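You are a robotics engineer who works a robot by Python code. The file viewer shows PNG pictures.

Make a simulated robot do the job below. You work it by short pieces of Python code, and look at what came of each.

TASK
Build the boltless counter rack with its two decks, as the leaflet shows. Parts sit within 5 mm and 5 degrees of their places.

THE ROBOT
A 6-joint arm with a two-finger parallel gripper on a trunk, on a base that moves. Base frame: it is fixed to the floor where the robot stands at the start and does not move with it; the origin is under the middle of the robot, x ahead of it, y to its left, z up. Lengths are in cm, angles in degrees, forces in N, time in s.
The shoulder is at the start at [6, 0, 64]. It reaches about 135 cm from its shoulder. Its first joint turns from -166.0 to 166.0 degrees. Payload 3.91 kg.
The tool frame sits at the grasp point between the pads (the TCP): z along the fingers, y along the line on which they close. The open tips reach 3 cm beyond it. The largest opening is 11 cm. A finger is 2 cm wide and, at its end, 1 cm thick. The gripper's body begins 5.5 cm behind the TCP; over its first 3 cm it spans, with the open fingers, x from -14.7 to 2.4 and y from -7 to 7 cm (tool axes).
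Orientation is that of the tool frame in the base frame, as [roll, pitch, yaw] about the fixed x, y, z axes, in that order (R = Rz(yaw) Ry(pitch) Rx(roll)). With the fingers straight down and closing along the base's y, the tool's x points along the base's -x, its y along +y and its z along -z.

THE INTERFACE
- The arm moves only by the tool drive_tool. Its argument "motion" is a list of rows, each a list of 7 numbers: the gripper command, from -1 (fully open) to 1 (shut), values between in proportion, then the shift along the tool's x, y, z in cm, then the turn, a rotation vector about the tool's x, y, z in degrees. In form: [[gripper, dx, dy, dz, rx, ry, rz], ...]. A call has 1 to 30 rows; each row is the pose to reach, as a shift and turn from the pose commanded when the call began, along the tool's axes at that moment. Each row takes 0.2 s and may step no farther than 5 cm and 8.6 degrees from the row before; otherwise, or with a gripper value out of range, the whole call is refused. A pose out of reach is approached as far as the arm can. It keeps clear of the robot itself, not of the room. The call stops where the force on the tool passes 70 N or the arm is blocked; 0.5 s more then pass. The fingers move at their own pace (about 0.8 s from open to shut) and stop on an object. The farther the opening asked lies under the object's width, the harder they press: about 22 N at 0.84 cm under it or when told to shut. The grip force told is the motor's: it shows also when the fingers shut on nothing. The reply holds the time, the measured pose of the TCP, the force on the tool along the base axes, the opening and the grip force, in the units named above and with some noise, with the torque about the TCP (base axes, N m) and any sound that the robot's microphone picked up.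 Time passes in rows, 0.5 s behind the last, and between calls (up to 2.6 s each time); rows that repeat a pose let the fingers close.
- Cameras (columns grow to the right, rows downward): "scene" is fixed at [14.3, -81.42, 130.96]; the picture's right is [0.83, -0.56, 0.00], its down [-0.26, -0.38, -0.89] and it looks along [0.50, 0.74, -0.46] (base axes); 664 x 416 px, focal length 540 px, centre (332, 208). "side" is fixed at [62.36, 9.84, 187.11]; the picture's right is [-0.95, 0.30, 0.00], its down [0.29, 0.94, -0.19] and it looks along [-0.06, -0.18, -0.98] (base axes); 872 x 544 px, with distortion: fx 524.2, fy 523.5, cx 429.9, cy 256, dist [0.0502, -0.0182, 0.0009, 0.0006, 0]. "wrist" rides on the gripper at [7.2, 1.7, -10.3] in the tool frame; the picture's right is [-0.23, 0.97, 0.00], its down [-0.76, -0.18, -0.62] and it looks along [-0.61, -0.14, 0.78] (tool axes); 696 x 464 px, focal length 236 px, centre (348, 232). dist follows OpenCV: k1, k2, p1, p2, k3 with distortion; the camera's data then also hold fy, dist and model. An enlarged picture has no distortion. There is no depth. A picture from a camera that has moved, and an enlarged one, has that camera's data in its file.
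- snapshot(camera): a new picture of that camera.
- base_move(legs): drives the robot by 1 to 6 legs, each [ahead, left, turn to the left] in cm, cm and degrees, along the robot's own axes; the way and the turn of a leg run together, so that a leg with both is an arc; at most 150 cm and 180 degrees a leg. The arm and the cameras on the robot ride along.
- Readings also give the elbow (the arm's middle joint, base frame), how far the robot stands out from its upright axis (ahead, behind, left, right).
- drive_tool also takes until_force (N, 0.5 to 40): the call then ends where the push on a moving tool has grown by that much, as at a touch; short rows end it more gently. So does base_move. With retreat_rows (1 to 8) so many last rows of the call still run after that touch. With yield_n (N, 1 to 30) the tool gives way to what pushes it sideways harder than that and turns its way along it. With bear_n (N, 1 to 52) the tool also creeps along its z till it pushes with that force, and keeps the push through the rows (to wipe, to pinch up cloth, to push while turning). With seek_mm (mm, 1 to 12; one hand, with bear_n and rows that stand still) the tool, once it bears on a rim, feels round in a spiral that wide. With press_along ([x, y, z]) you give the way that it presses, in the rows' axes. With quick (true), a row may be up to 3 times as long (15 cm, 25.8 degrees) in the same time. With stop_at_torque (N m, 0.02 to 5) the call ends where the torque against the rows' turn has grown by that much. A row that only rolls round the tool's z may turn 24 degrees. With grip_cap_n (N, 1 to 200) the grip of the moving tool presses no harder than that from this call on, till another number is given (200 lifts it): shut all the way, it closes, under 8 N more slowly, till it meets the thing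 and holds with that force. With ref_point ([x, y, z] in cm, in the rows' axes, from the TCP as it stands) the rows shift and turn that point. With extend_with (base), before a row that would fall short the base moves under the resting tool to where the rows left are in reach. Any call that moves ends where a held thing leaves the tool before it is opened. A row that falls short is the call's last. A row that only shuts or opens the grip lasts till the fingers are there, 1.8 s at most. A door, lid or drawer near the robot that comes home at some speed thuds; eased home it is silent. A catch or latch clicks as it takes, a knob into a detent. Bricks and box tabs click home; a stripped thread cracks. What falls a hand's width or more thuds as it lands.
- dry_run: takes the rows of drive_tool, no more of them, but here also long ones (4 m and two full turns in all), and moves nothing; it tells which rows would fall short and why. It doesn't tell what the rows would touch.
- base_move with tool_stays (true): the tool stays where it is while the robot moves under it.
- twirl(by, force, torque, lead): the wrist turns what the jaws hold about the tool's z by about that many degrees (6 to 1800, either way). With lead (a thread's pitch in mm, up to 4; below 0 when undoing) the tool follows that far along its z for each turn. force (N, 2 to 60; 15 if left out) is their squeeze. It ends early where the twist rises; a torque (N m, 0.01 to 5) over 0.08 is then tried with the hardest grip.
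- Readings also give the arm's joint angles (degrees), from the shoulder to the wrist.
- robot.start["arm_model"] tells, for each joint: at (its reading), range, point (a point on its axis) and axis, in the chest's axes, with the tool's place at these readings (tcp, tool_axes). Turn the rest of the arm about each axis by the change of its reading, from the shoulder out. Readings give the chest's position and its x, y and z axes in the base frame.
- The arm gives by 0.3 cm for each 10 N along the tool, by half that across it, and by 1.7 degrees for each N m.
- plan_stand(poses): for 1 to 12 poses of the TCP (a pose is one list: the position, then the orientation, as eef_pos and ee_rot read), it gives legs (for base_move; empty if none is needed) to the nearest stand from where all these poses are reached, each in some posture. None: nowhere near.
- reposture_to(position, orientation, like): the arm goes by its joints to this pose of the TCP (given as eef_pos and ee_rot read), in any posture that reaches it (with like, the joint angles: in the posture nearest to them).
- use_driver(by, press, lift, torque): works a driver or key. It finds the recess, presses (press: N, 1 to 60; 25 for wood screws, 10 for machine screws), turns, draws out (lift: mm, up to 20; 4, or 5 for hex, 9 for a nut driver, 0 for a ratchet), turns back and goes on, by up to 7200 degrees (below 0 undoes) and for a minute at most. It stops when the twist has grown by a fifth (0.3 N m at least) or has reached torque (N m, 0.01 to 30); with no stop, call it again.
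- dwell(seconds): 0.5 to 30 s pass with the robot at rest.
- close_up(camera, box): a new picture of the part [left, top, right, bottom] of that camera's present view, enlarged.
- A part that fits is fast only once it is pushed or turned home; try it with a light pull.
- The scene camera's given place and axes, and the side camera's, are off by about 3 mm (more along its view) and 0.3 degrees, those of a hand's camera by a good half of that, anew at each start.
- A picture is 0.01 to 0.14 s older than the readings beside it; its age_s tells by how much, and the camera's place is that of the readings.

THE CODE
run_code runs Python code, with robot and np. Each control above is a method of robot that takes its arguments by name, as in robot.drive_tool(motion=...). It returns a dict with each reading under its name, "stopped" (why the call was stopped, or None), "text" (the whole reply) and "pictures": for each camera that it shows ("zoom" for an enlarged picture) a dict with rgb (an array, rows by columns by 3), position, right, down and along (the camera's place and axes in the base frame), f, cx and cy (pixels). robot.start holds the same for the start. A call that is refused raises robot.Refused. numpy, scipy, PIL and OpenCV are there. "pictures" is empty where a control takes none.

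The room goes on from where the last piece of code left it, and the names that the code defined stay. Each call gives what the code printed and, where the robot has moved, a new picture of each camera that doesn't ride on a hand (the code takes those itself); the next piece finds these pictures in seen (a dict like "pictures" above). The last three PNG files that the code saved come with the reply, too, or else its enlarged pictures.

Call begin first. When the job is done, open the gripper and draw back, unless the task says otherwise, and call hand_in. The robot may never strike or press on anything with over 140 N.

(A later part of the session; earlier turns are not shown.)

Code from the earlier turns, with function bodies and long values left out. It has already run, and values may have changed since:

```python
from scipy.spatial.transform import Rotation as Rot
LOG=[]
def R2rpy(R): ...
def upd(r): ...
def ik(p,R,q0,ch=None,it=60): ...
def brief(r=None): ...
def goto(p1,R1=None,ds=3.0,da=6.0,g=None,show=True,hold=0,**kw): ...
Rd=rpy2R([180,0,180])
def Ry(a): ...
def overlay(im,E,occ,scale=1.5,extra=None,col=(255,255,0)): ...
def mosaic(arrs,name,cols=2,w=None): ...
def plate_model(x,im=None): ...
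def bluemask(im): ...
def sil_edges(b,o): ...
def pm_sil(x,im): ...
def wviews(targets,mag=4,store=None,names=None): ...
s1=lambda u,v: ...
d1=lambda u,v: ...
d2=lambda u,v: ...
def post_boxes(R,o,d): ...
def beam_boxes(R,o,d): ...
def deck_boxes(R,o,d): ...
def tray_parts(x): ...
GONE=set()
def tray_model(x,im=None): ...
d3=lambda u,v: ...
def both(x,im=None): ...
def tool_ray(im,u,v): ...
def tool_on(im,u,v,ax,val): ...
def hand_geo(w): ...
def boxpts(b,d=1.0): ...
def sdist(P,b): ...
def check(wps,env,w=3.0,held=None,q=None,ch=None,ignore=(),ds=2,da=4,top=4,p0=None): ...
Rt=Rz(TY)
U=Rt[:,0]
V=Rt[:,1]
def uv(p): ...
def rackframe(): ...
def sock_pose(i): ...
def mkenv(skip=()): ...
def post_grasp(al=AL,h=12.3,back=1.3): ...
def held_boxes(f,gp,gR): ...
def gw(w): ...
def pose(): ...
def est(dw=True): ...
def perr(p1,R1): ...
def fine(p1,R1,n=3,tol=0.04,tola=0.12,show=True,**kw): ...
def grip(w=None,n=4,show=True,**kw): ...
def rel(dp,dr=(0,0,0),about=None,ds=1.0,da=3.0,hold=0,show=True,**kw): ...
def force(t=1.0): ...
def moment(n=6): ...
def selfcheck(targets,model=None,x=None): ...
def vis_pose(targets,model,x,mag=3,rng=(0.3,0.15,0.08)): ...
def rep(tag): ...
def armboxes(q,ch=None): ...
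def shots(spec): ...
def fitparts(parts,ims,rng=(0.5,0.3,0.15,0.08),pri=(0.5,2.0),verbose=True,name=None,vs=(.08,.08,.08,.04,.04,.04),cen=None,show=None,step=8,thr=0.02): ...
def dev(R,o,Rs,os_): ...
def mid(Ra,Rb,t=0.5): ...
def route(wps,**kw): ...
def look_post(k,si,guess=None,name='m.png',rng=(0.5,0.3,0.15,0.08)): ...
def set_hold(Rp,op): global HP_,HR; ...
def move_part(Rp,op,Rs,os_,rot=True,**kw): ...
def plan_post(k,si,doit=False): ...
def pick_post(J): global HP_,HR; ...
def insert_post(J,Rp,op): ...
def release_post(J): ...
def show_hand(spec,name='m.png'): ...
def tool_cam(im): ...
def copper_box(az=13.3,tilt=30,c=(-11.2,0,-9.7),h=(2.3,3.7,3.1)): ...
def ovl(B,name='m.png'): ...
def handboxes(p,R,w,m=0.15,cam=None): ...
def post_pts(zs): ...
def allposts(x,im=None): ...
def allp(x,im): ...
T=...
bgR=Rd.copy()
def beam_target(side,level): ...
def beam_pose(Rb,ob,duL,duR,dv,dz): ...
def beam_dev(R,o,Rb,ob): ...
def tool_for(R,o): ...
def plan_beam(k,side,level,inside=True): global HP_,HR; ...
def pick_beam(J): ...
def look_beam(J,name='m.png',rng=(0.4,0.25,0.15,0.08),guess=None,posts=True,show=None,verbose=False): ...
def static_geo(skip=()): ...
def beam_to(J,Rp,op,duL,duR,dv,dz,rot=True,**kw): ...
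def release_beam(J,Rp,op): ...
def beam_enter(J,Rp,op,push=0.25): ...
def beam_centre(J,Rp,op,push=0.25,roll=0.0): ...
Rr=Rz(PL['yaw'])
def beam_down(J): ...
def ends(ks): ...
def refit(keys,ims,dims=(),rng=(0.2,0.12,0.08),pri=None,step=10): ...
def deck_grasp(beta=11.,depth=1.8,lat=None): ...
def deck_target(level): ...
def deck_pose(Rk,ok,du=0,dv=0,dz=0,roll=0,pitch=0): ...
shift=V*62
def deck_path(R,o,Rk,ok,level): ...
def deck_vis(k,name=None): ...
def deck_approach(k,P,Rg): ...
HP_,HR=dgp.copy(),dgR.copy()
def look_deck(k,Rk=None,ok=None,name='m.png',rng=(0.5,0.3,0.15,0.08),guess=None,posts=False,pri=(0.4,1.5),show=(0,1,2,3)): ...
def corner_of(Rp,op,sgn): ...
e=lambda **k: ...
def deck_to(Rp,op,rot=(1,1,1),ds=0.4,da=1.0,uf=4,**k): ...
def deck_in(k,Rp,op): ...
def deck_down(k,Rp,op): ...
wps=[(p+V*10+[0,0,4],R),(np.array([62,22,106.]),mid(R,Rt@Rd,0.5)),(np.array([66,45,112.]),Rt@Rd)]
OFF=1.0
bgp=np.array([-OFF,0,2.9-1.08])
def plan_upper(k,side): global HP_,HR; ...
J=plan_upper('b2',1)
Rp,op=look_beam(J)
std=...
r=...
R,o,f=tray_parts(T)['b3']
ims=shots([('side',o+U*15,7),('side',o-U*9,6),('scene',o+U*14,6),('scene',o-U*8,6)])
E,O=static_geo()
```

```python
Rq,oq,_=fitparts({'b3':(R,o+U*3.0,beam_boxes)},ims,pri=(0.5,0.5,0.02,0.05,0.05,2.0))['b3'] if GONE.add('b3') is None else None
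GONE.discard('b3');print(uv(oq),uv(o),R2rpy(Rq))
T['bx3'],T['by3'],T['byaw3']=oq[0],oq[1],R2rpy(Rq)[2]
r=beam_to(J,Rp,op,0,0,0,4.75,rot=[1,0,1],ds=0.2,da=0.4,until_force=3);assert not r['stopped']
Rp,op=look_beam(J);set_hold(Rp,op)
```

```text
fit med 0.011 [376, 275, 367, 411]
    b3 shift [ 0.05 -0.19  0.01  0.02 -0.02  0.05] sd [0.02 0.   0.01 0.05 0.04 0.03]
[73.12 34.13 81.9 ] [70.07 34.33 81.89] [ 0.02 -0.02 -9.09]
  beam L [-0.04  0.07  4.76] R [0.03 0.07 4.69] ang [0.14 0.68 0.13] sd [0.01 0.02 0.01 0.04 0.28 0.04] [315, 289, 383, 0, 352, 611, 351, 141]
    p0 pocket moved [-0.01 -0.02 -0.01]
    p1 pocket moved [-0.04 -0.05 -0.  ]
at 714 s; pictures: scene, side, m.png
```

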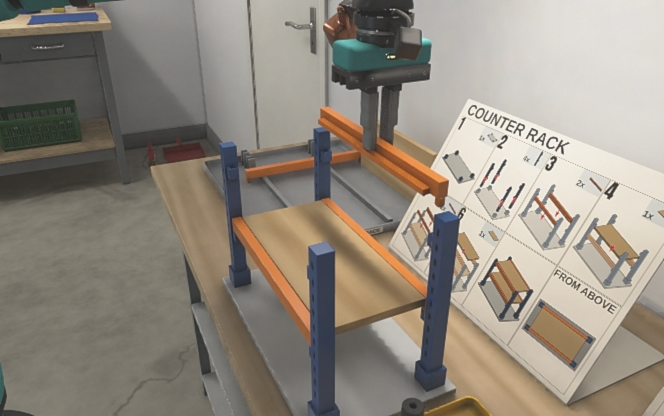

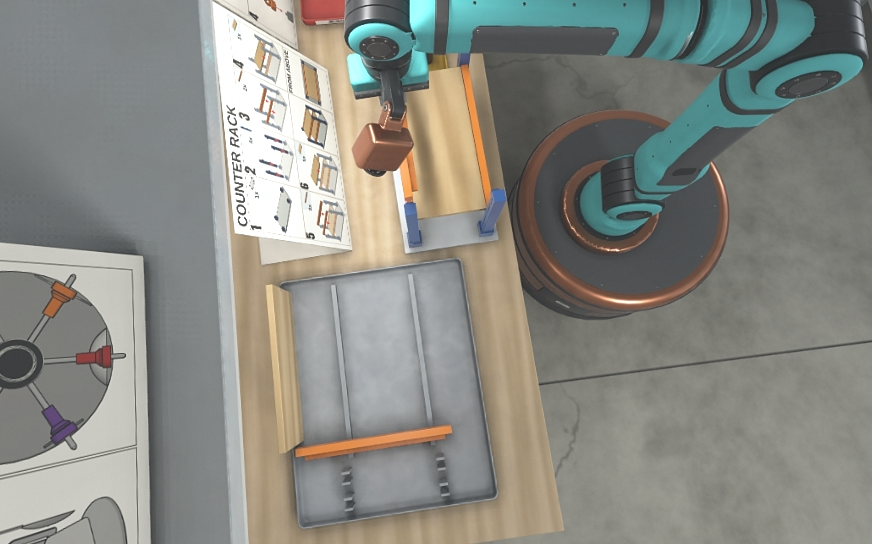

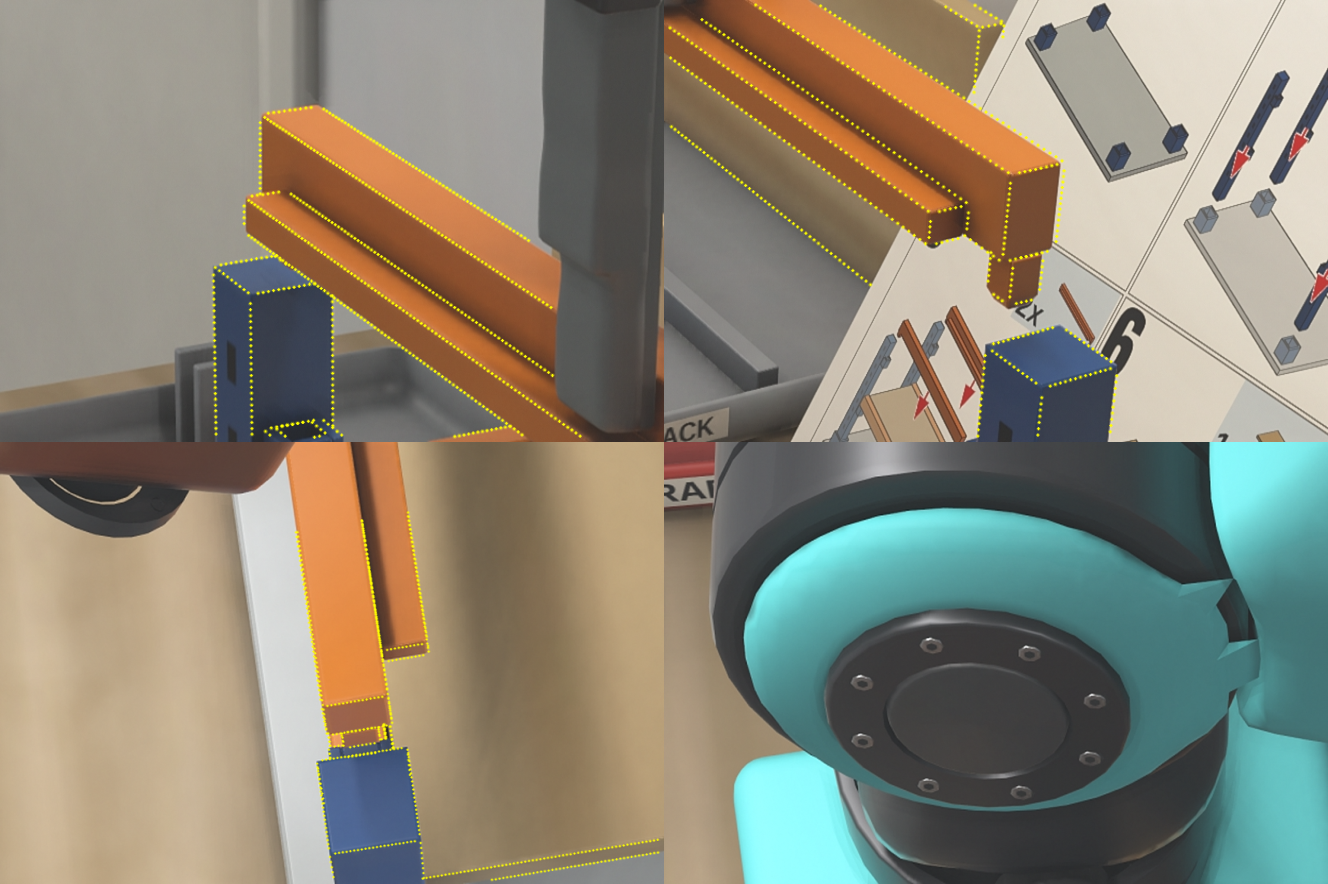

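```python
r=beam_to(J,Rp,op,0,0,0,3.7,rot=[0,0,0],ds=0.12,until_force=3);print(force())
Rp,op=look_beam(J,name=None);set_hold(Rp,op);assert not r['stopped']
r=beam_to(J,Rp,op,0,0,0,1.65,rot=[0,0,0],ds=0.15,until_force=3);print(force())
Rp,op=look_beam(J);set_hold(Rp,op)
```

```text
[-0.34 -0.55 -1.55]
  beam L [0.03 0.12 3.72] R [0.11 0.12 3.64] ang [0.14 0.68 0.15] sd [0.01 0.02 0.01 0.04 0.29 0.04] [361, 304, 406, 0, 309, 608, 369, 112]
    p0 pocket moved [-0.    0.09 -0.  ]
    p1 pocket moved [-0.03 -0.03 -0.  ]
[ 0.04  0.3  -1.73]
  beam L [-0.1  -0.04  1.69] R [-0.04 -0.04  1.64] ang [0.1  0.53 0.12] sd [0.01 0.02 0.01 0.05 0.31 0.05] [434, 318, 411, 0, 216, 567, 446, 24]
    p0 pocket moved [-0.    0.01 -0.01]
    p1 pocket moved [-0.03 -0.07 -0.  ]
at 723 s; pictures: scene, side, m.png
```

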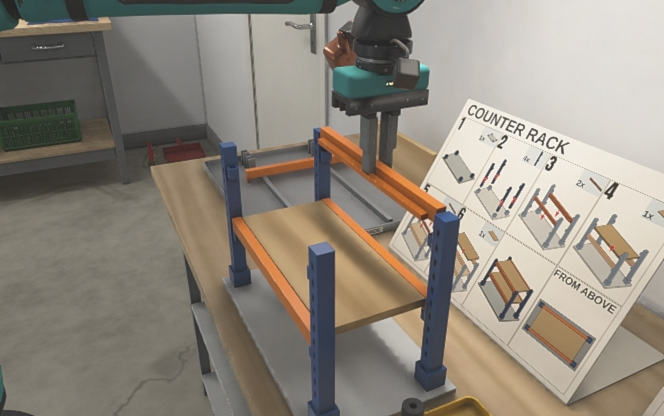

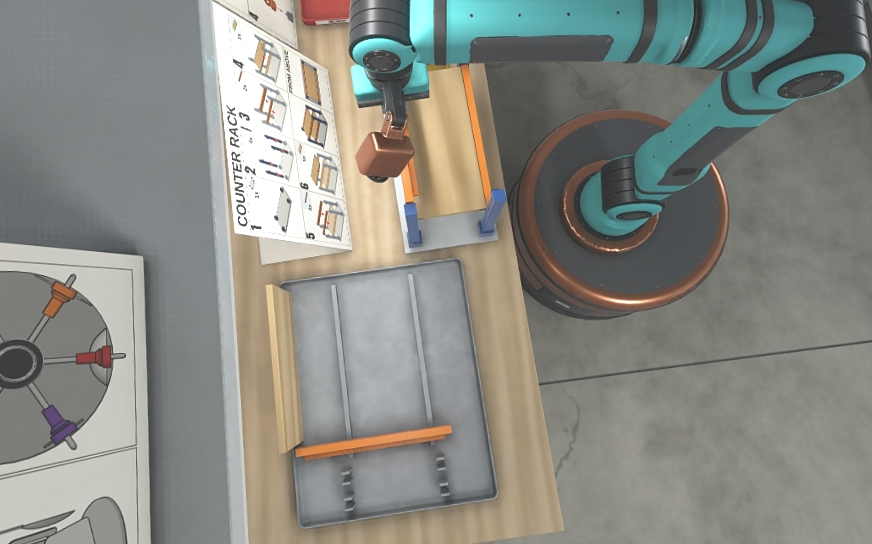

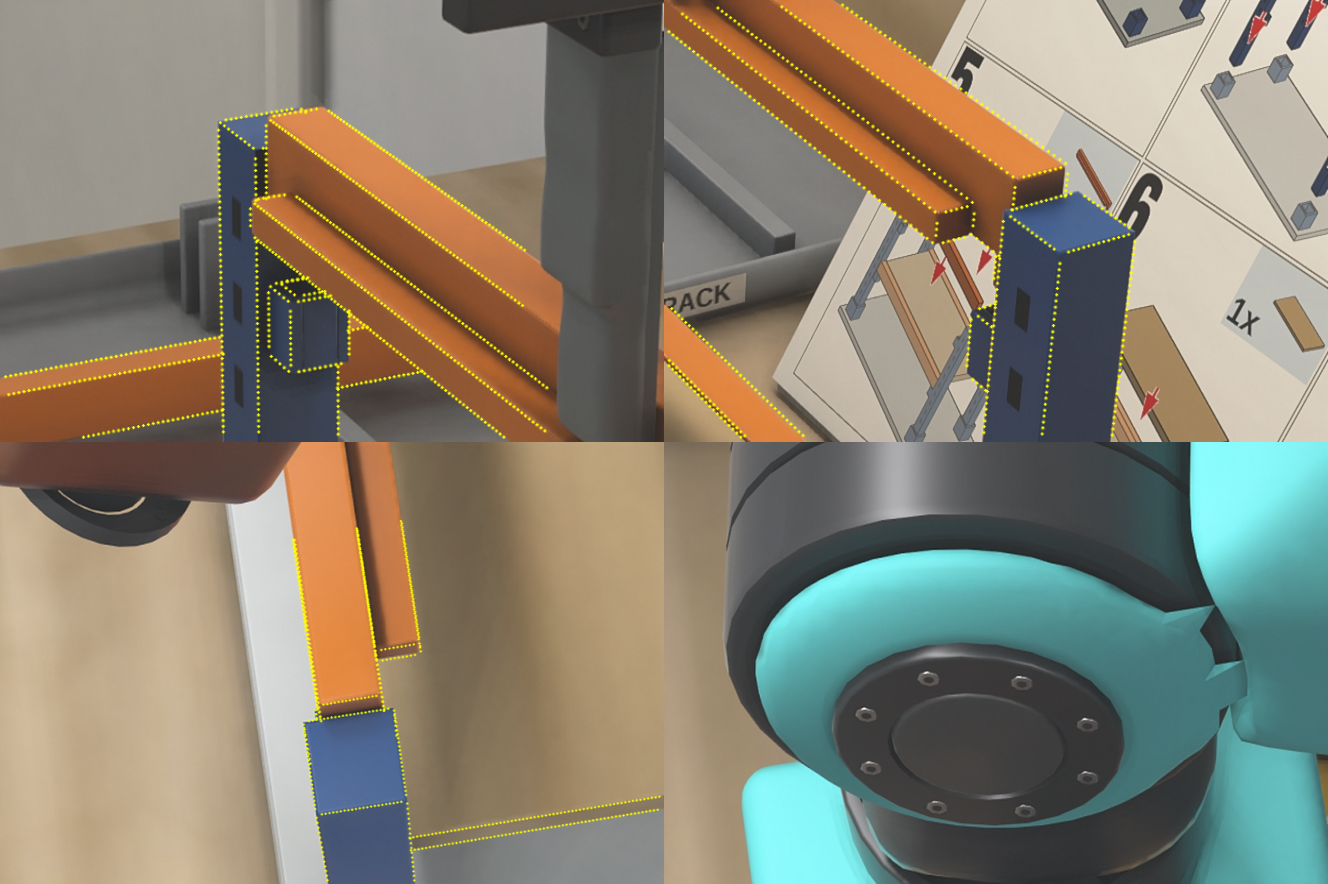

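```python
rel(Rr@[0.05,0,-0.15],ds=0.2,show=False,until_force=4)
Rp,op=beam_down(J);JB2=J
```

```text
pos [56.16, -30.73, 104.23] rot [179.7, 0.3, -98.4] F [0.4, 0.0, -1.8] M [-0.05, 0.0, -0.02] w 1.33 gf 21.8 q [17.7, -4.4, 0.0, 97.6, 0.3, 87.0, -99.5] stop stopped in row 17: the force on the tool changed by as much as was asked; the commanded pose now lies on the row's line, as far along as the tool got
    joints allow a turn about the tool's z of: [270.0, -70.0] | stopped in row 17: the force on the tool changed by as much as was asked; the commanded pose now lies on the row's line, as far along as the tool got
(array([ 0.27, -0.25, -1.4 ]), array([ 0.01, -0.01, -0.01]))
  beam L [ 0.01 -0.03  0.02] R [ 0.04 -0.03  0.02] ang [0.   0.24 0.06] sd [0.02 0.03 0.02 0.06 0.34 0.06] [439, 344, 346, 0, 161, 566, 467, 25]
    p0 pocket moved [-0.    0.   -0.01]
    p1 pocket moved [-0.02 -0.05 -0.  ]
pos [56.16, -30.75, 104.23] rot [179.7, 0.5, -98.4] F [-0.4, 0.5, -0.7] M [0.03, 0.01, -0.02] w 1.33 gf 22.7 q [17.7, -4.4, 0.0, 97.6, 0.3, 87.0, -99.5] stop stopped in row 6: the force on the tool changed by as much as was asked; the commanded pose now lies on the row's line, as far along as the tool got
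    joints allow a turn about the tool's z of: [270.0, -70.0] | stopped in row 6: the force on the tool changed by as much as was asked; the commanded pose now lies on the row's line, as far along as the tool got
press True [-0.02  0.37 -0.26] []
  beam L [ 0.01 -0.05 -0.02] R [ 0.06 -0.05  0.02] ang [-0.08 -0.56  0.08] sd [0.01 0.02 0.01 0.05 0.3  0.05] [482, 358, 392, 0, 370, 589, 466, 197]
    p0 pocket moved [-0.    0.   -0.01]
    p1 pocket moved [-0.02 -0.06 -0.  ]
released
at 741 s; pictures: scene, side, m.png
```

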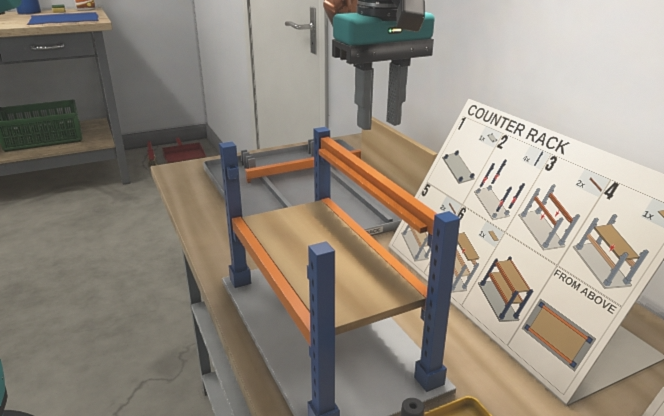

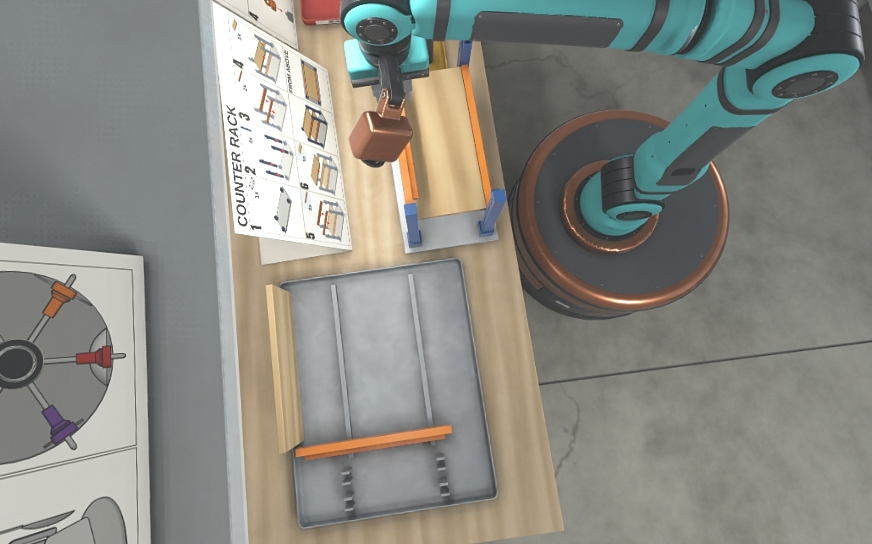

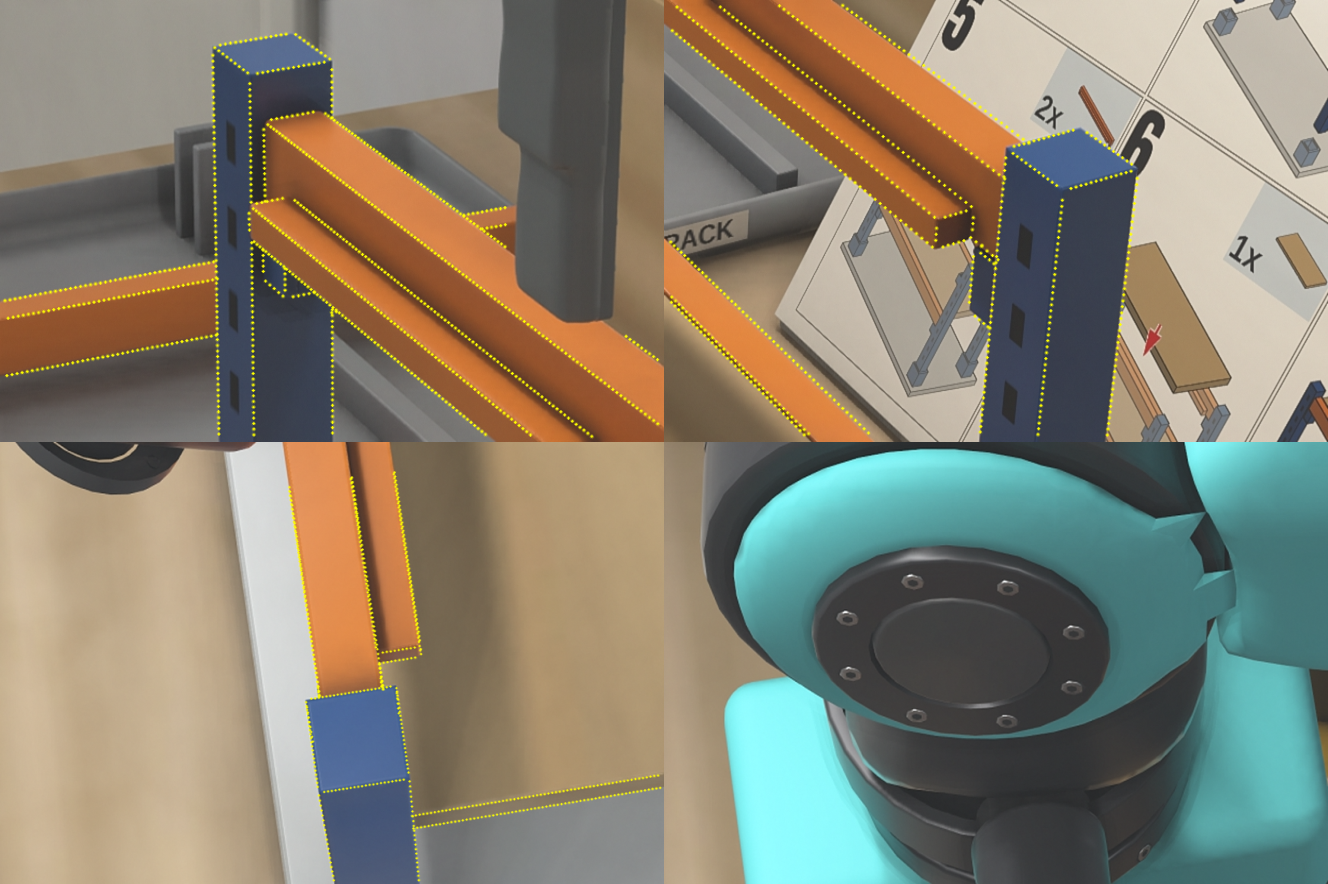

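```python
def remeasure(k):
    R,o,f=tray_parts(T)[k]
    if k[0]=='b': sp=[('side',o+R@[13,0,0],7),('side',o-R@[12,0,0],6),('scene',o+R@[12,0,0],6),('scene',o-R@[12,0,0],6)];pr=(0.5,0.5,0.02,0.05,0.05,2.0)
    else: sp=[('side',o+R@[12,3,0],5),('side',o+R@[-12,3,0],5),('scene',o+R@[12,0,0],5),('scene',o-R@[6,0,0],4)];pr=(0.5,0.5,0.02,0.05,0.3,2.0)
    ims=shots(sp);GONE.add(k);Rq,oq,_=fitparts({k:(R,o,f)},ims,pri=pr,name='m.png')[k];GONE.discard(k)
    i=k[1];T[k[0]+'x'+i],T[k[0]+'y'+i]=oq[0],oq[1];T[k[0]+'yaw'+i]+=np.degrees(Rot.from_matrix(Rq@R.T).as_rotvec())[2]
remeasure('d1');remeasure('b3')
OFF=2.7;bgp=np.array([-OFF,0,2.9-1.08])
J=plan_upper('b3',-1)
P=J['P'];J['b']=[(P+[0,0,4]-U*3+V*0.4,J['Rg']),(np.r_[(P-U*3)[:2],112],J['Rg'])]+J['b'][1:]
print('lift');check([(P+[0,0,2.5],J['Rg'])]+J['b'][:3],mkenv(skip=('b3',)),w=1.4,held=held_boxes(beam_boxes,bgp,bgR),p0=(P,J['Rg']),q=ik(P,J['Rg'],[-25,19,0,91,0,70,34])[0],top=3);
```

```text
fit med 0.01 [330, 147, 452, 410]
    d1 shift [ 0.   -0.01 -0.01 -0.01 -0.04  0.04] sd [0.01 0.02 0.01 0.04 0.05 0.04]
  fit med 0.013 [356, 277, 528, 415]
    b3 shift [-0.   -0.    0.01  0.02 -0.    0.02] sd [0.02 0.   0.01 0.05 0.04 0.03]
  [ 56.2 -30.9 113. ] q [  18   -3   87    0   96 -100] mg 19 st 1.6 [(7.74, 'b2.0', 'tip-1'), (8.97, 'b2.1', 'tip1'), (14.5, 'p1.0', 'tip-1')]
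  [ 75.   22.5 110. ] q [-27  22  58   0  99  36] mg 16 st 5.1 [(5.81, 'p0.0', 'tip1'), (6.94, 'b2.0', 'tip1'), (8.27, 'b2.1', 'tip1')]
  [75.  22.5 87.2] q [-27  22  83   0  75  36] mg 18 st 2.8 [(1.51, 'combs', 'tip1'), (1.79, 'd1.0', 'copper'), (5.71, 'trayfloor', 'tip-1')]
  [75.  22.5 83.7] q [-27  22  86   0  72  36] mg 42 st 1.7 [(-0.48, 'combs', 'tip1'), (1.77, 'd1.0', 'copper'), (2.21, 'trayfloor', 'tip-1')]
  [ 75.   22.5 112. ] q [-27  23  55   0 102  36] mg 13 st 3.0 [(0.15, 'combs', 'held'), (0.56, 'rimF', 'held'), (1.01, 'd1.0', 'held')]
  [ 56.7   3.5 112.5] q [-18  -3  87   0  95  90] mg 14 st 3.5 [(4.72, 'p0.0', 'held'), (6.23, 'b2.0', 'held'), (7.98, 'p0.1', 'held')]
  [ 41.9 -24.8 112. ] q [ 16 -18 102   0  96  83] mg 19 st 2.6 [(3.81, 'p2.0', 'held'), (3.81, 'p3.0', 'held'), (4.35, 'p0.0', 'held')]
  [ 41.9 -24.8 109.6] q [ 16 -19 104   0  94  83] mg 20 st 1.4 [(1.41, 'p2.0', 'held'), (1.41, 'p3.0', 'held'), (4.43, 'p2.1', 'held')]
  [ 41.9 -24.8 104.2] q [ 16 -19 111   0  89  83] mg 23 st 2.1 [(-0.44, 'p2.1', 'held'), (-0.44, 'p3.1', 'held'), (0.04, 'p2.0', 'held')]
lift
  [75.  22.5 86.2] q [-27  22  84   0  74  36] mg 41 st 1.2 [(0.15, 'combs', 'held'), (0.42, 'rimF', 'held'), (1.01, 'd1.0', 'held')]
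  [72.1 23.3 87.7] q [-29  19  86   0  75  38] mg 40 st 1.2 [(0.39, 'combs', 'held'), (1.31, 'd1.0', 'held'), (2.59, 'rimF', 'held')]
  [ 72.   22.9 112. ] q [-29  20  59   0 100  37] mg 15 st 2.8 [(2.38, 'd1.0', 'held'), (3.0, 'combs', 'held'), (5.37, 'rimN', 'held')]
  [ 56.7   3.5 112.5] q [-18  -3  87   0  95  90] mg 15 st 3.4 [(4.72, 'p0.0', 'held'), (6.23, 'b2.0', 'held'), (7.98, 'p0.1', 'held')]
at 742 s; pictures: scene, side, m.png
```

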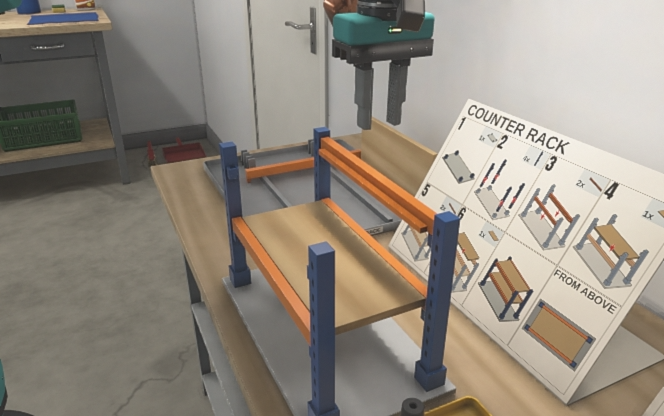

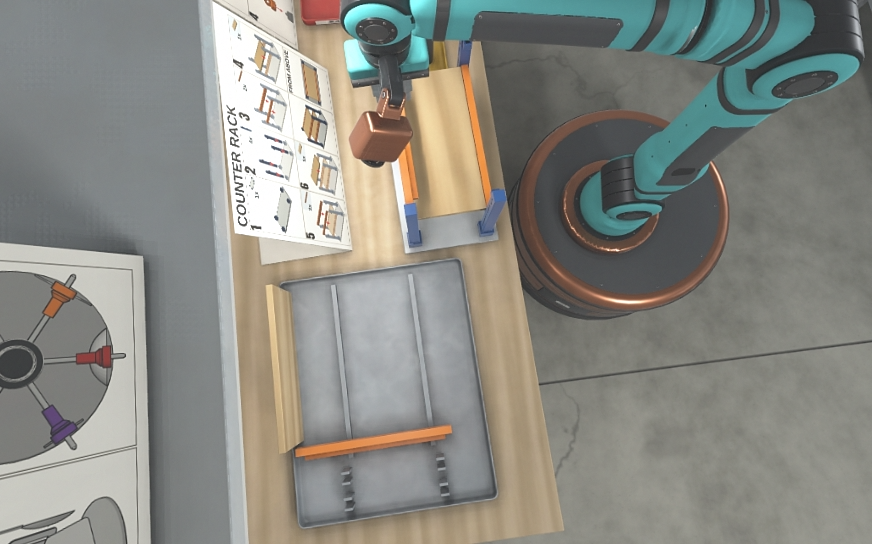

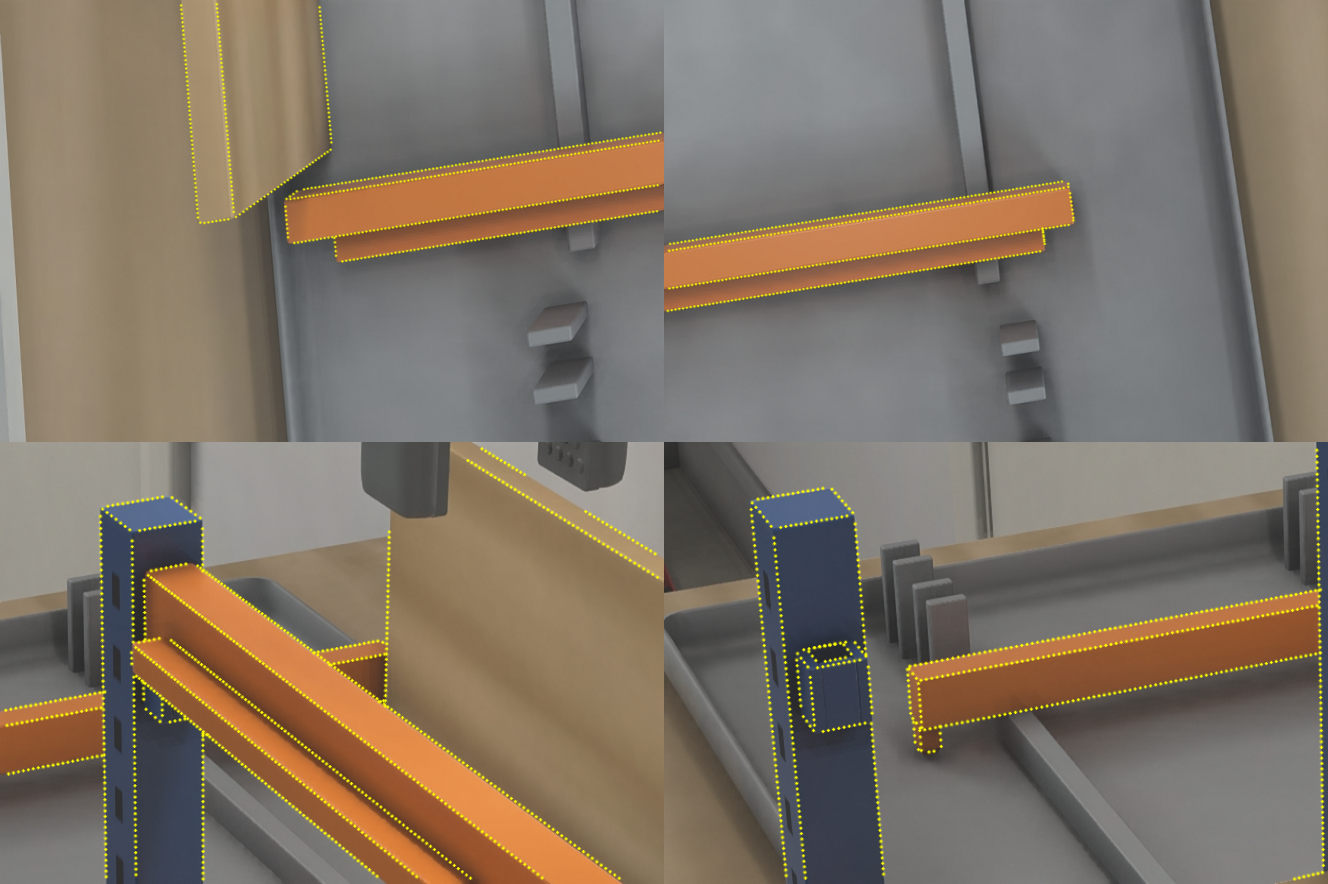

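```python
J['b'][2]=(J['b'][2][0]+[0,0,0.5],J['b'][2][1])
pick_beam(J);est()
r=route(J['b'][:1],ds=0.5,until_force=4);assert not r['stopped']
r=route(J['b'][1:],ds=2,da=5);assert not r['stopped']
Rp,op=look_beam(J,name=None);set_hold(Rp,op);print(HP_-bgp,np.degrees(Rot.from_matrix(HR@bgR.T).as_rotvec()))
r=beam_to(J,Rp,op,0,0,0,4.75,rot=[1,0,1],ds=0.2,da=0.4,until_force=3);assert not r['stopped']
Rp,op=look_beam(J);set_hold(Rp,op)
```

```text
pos [75.02, 22.43, 87.33] rot [179.9, -0.1, 171.0] F [-0.3, -0.4, 0.1] M [-0.02, 0.01, -0.02] w 2.64 gf 0.3 q [-27.1, 21.0, 0.0, 83.7, 0.2, 75.1, 36.0] stop None
    joints allow a turn about the tool's z of: [130.0, -200.0]
above [0.17 0.17 3.68] [0.23 0.05 0.03]
above [-0.18  0.08  2.56] [0.25 0.08 0.08]
at [ 0.13  0.12 -0.  ] [0.16 0.04 0.07] [-0.12  0.18  0.11]
pos [74.85, 22.63, 83.57] rot [-179.9, 0.1, 171.0] F [-0.2, 0.4, -0.2] M [0.04, 0.07, -0.01] w 1.39 gf 22.2 q [-27.2, 21.7, 0.0, 86.6, -0.1, 71.4, 36.2] stop None
    mean force: [-0.16, -0.04, 0.22] | joints allow a turn about the tool's z of: [130.0, -200.0]
load (array([-0.16, -0.12, -1.39]), array([0.02, 0.05, 0.  ]))
pos [71.96, 23.29, 87.71] rot [179.5, -0.1, 171.1] F [0.1, 0.1, -1.9] M [0.02, 0.03, 0.03] w 1.39 gf 22.6 q [-28.7, 18.6, 0.0, 86.7, 0.5, 74.2, 37.5] stop None
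    joints allow a turn about the tool's z of: [130.0, -210.0]
pos [41.86, -24.73, 109.7] rot [-179.8, 0.1, 81.9] F [-1.0, 0.3, -1.9] M [0.08, 0.0, -0.01] w 1.39 gf 22.1 q [15.6, -18.6, 0.0, 104.3, -0.1, 94.4, 82.5] stop None
    joints allow a turn about the tool's z of: [90.0, -250.0]
  beam L [0.03 0.   5.75] R [0.08 0.   5.71] ang [0.08 0.75 0.1 ] sd [0.01 0.02 0.01 0.06 0.29 0.03] [143, 512, 465, 39, 313, 388, 733, 102]
    p2 pocket moved [-0.01 -0.01 -0.01]
    p3 pocket moved [ 0.   -0.01 -0.  ]
[-0.2   0.01 -0.18] [ 0.56 -0.21 -0.03]
  beam L [0.04 0.06 4.71] R [0.11 0.06 4.66] ang [0.08 0.87 0.14] sd [0.01 0.02 0.01 0.07 0.26 0.03] [141, 572, 474, 31, 287, 425, 730, 62]
    p2 pocket moved [-0.01 -0.01 -0.  ]
    p3 pocket moved [-0. -0. -0.]
at 779 s; pictures: scene, side, m.png
```

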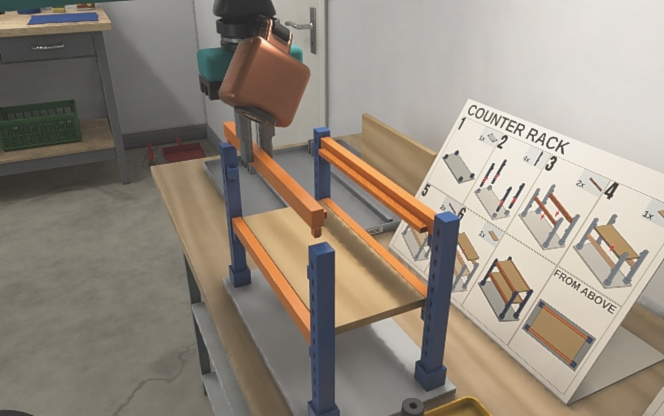

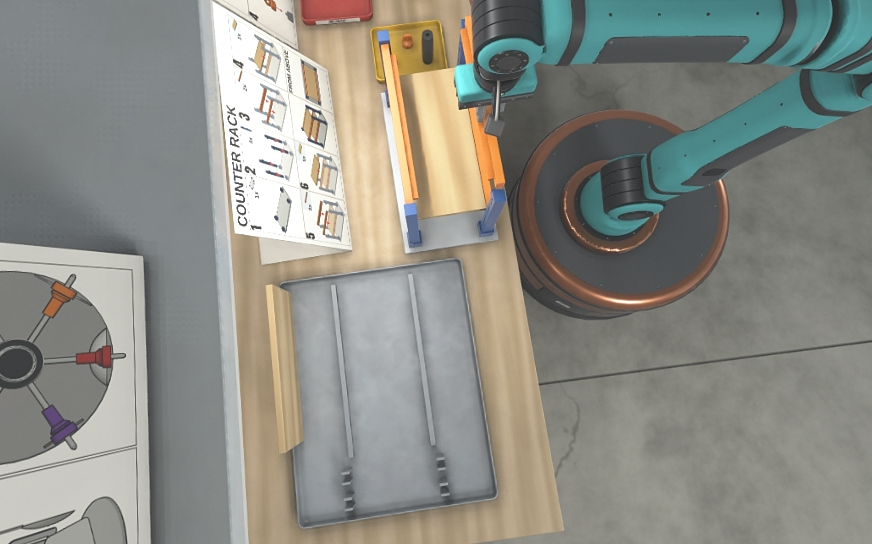

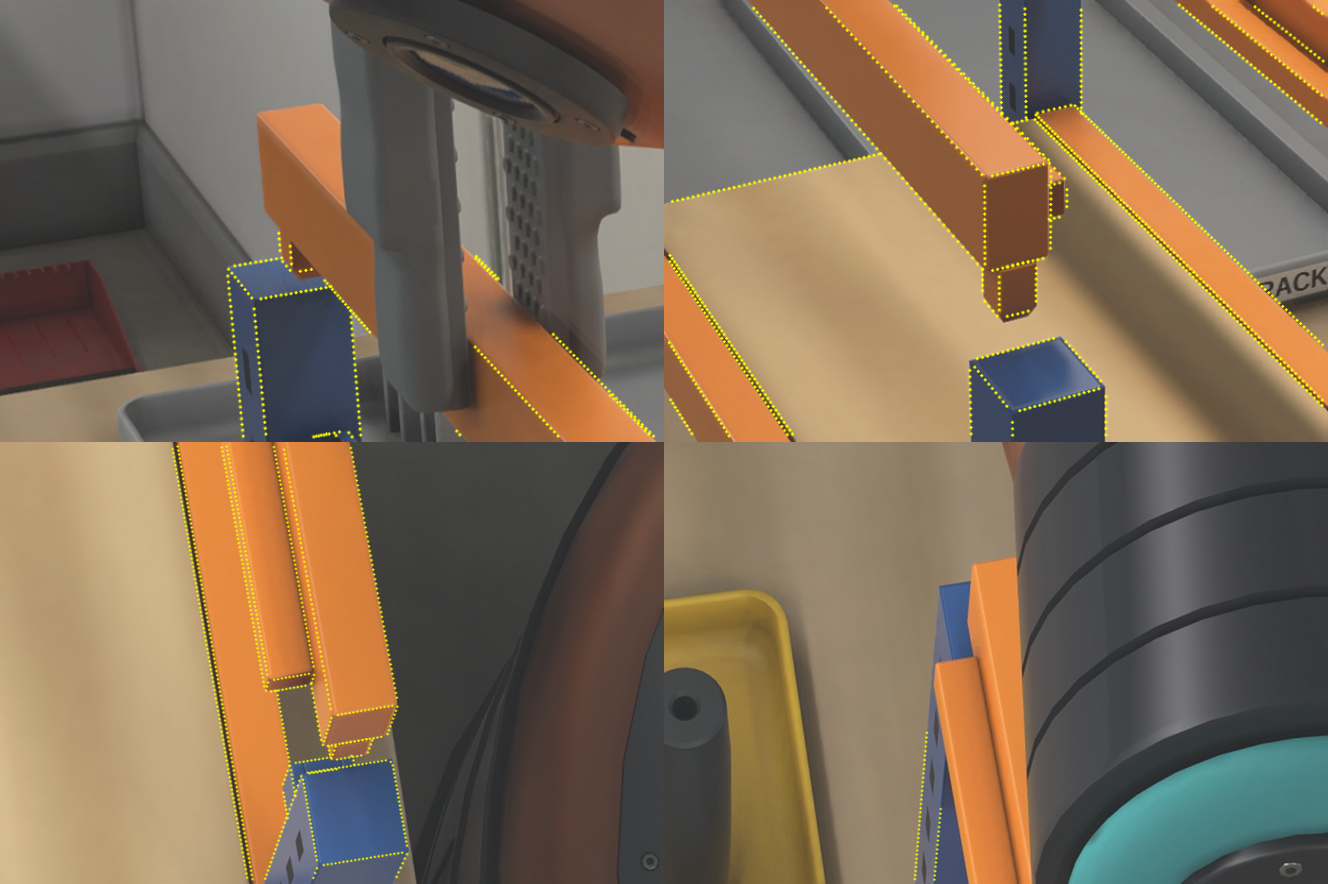

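```python
r=beam_to(J,Rp,op,0,0,0,3.7,rot=[0,0,0],ds=0.12,until_force=3);print(force())
Rp,op=look_beam(J,name=None);set_hold(Rp,op);assert not r['stopped']
r=beam_to(J,Rp,op,0,0,0,1.65,rot=[0,0,0],ds=0.15,until_force=3);print(force())
Rp,op=look_beam(J);set_hold(Rp,op)
```

```text
[-0.14  0.22 -1.3 ]
  beam L [ 0.06 -0.03  3.72] R [ 0.15 -0.03  3.67] ang [0.08 1.04 0.18] sd [0.01 0.02 0.01 0.08 0.27 0.04] [148, 575, 471, 34, 283, 433, 701, 63]
    p2 pocket moved [0.01 0.   0.  ]
    p3 pocket moved [-0.01 -0.04 -0.  ]
[ 0.01  0.18 -1.45]
  beam L [-0.11 -0.02  1.67] R [-0.02 -0.02  1.64] ang [0.05 2.05 0.17] sd [0.01 0.03 0.02 0.13 0.31 0.05] [101, 552, 467, 51, 230, 433, 599, 26]
    p2 pocket moved [ 0.  0. -0.]
    p3 pocket moved [ 0.   -0.02 -0.  ]
at 789 s; pictures: scene, side, m.png
```

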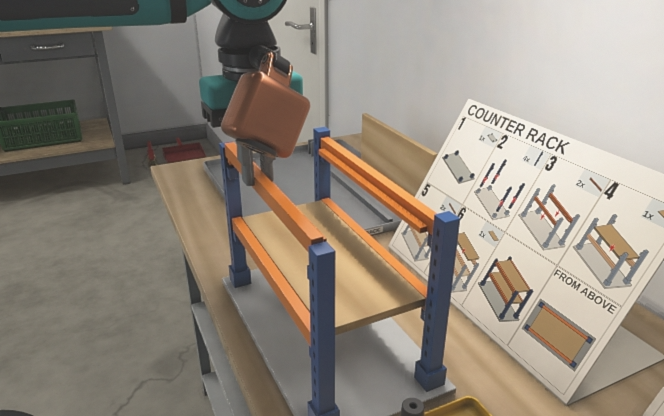

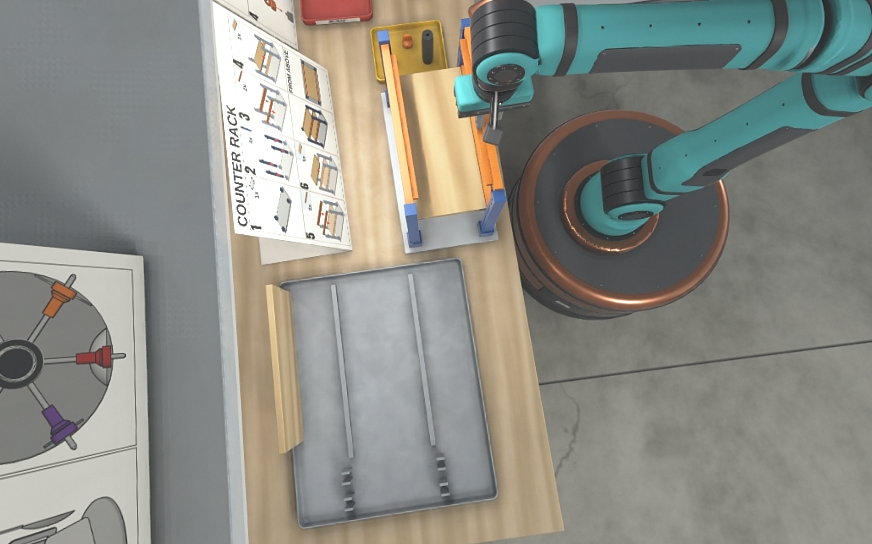

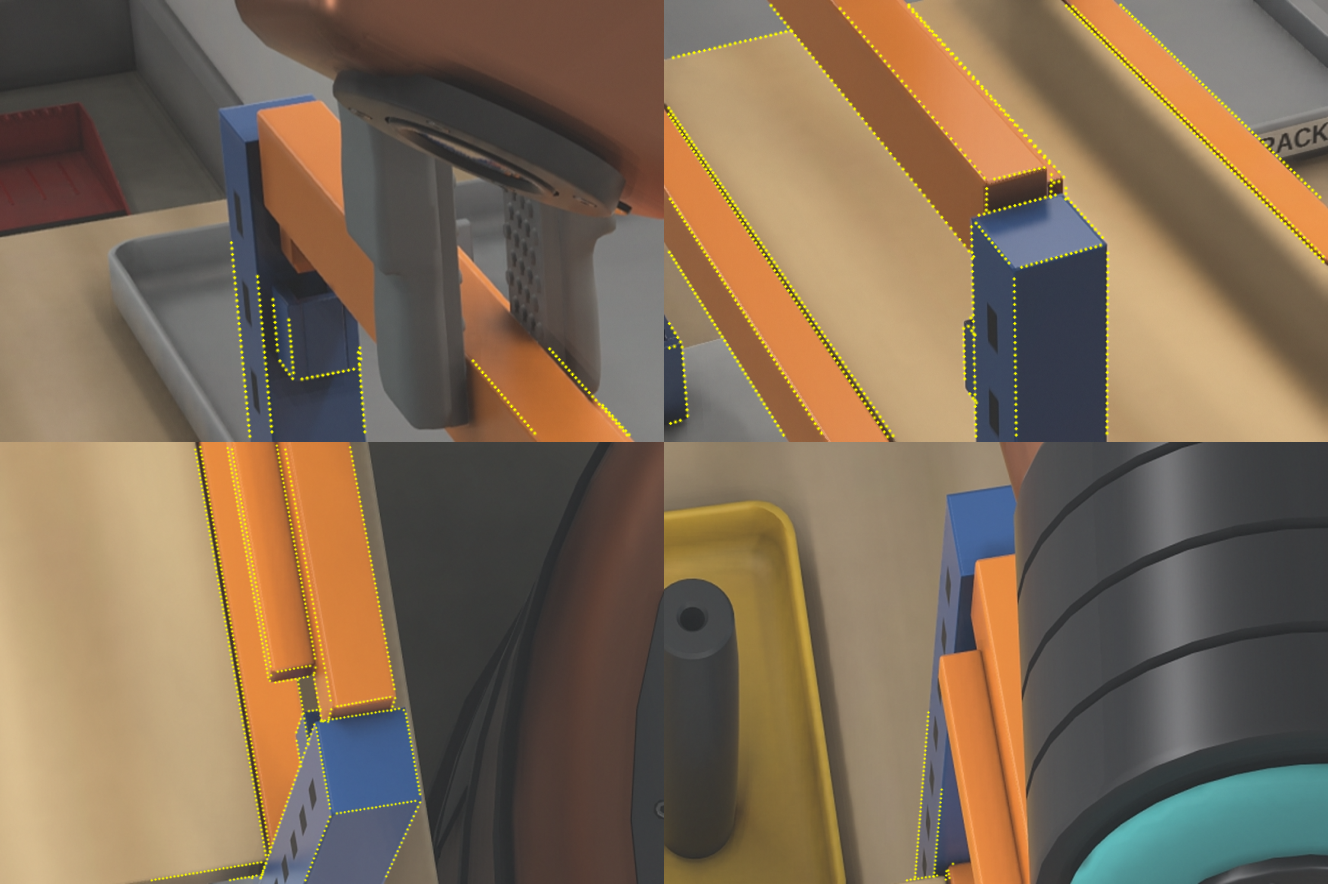

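```python
rel(Rr@[0.02,0,-0.15],ds=0.2,show=False,until_force=4)
Rp,op=beam_down(J);JB3=J
```

```text
pos [41.81, -24.72, 104.16] rot [-179.8, 0.2, 81.8] F [-0.2, -0.5, 0.7] M [0.22, -0.05, -0.05] w 1.39 gf 22.3 q [15.5, -19.3, 0.0, 110.8, -0.2, 88.6, 82.6] stop stopped in row 16: the force on the tool changed by as much as was asked; the commanded pose now lies on the row's line, as far along as the tool got
    joints allow a turn about the tool's z of: [90.0, -250.0] | stopped in row 16: the force on the tool changed by as much as was asked; the commanded pose now lies on the row's line, as far along as the tool got
(array([ 0.06, -0.16,  0.1 ]), array([-0.13,  0.03, -0.04]))
  beam L [-0.13 -0.04  0.07] R [-0.1  -0.04  0.06] ang [0.02 2.59 0.06] sd [0.02 0.03 0.04 0.21 0.32 0.1 ] [52, 521, 502, 78, 223, 419, 525, 16]
    p2 pocket moved [-0.02 -0.02  0.  ]
    p3 pocket moved [ 0.03 -0.   -0.  ]
pos [41.86, -24.77, 104.16] rot [-179.8, 0.2, 81.8] F [0.2, -0.4, 0.4] M [0.1, -0.05, -0.02] w 1.39 gf 22.3 q [15.6, -19.2, 0.0, 110.8, -0.2, 88.6, 82.6] stop stopped in row 6: the force on the tool changed by as much as was asked; the commanded pose now lies on the row's line, as far along as the tool got
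    joints allow a turn about the tool's z of: [90.0, -250.0] | stopped in row 6: the force on the tool changed by as much as was asked; the commanded pose now lies on the row's line, as far along as the tool got
press True [-0.08  0.15  0.31] []
  beam L [-0.09 -0.04  0.06] R [-0.03 -0.04  0.04] ang [0.04 2.6  0.11] sd [0.01 0.03 0.01 0.07 0.22 0.03] [278, 524, 502, 169, 478, 552, 522, 254]
    p2 pocket moved [ 0.02 -0.02 -0.  ]
    p3 pocket moved [ 0.06  0.01 -0.  ]
released
at 806 s; pictures: scene, side, m.png
```

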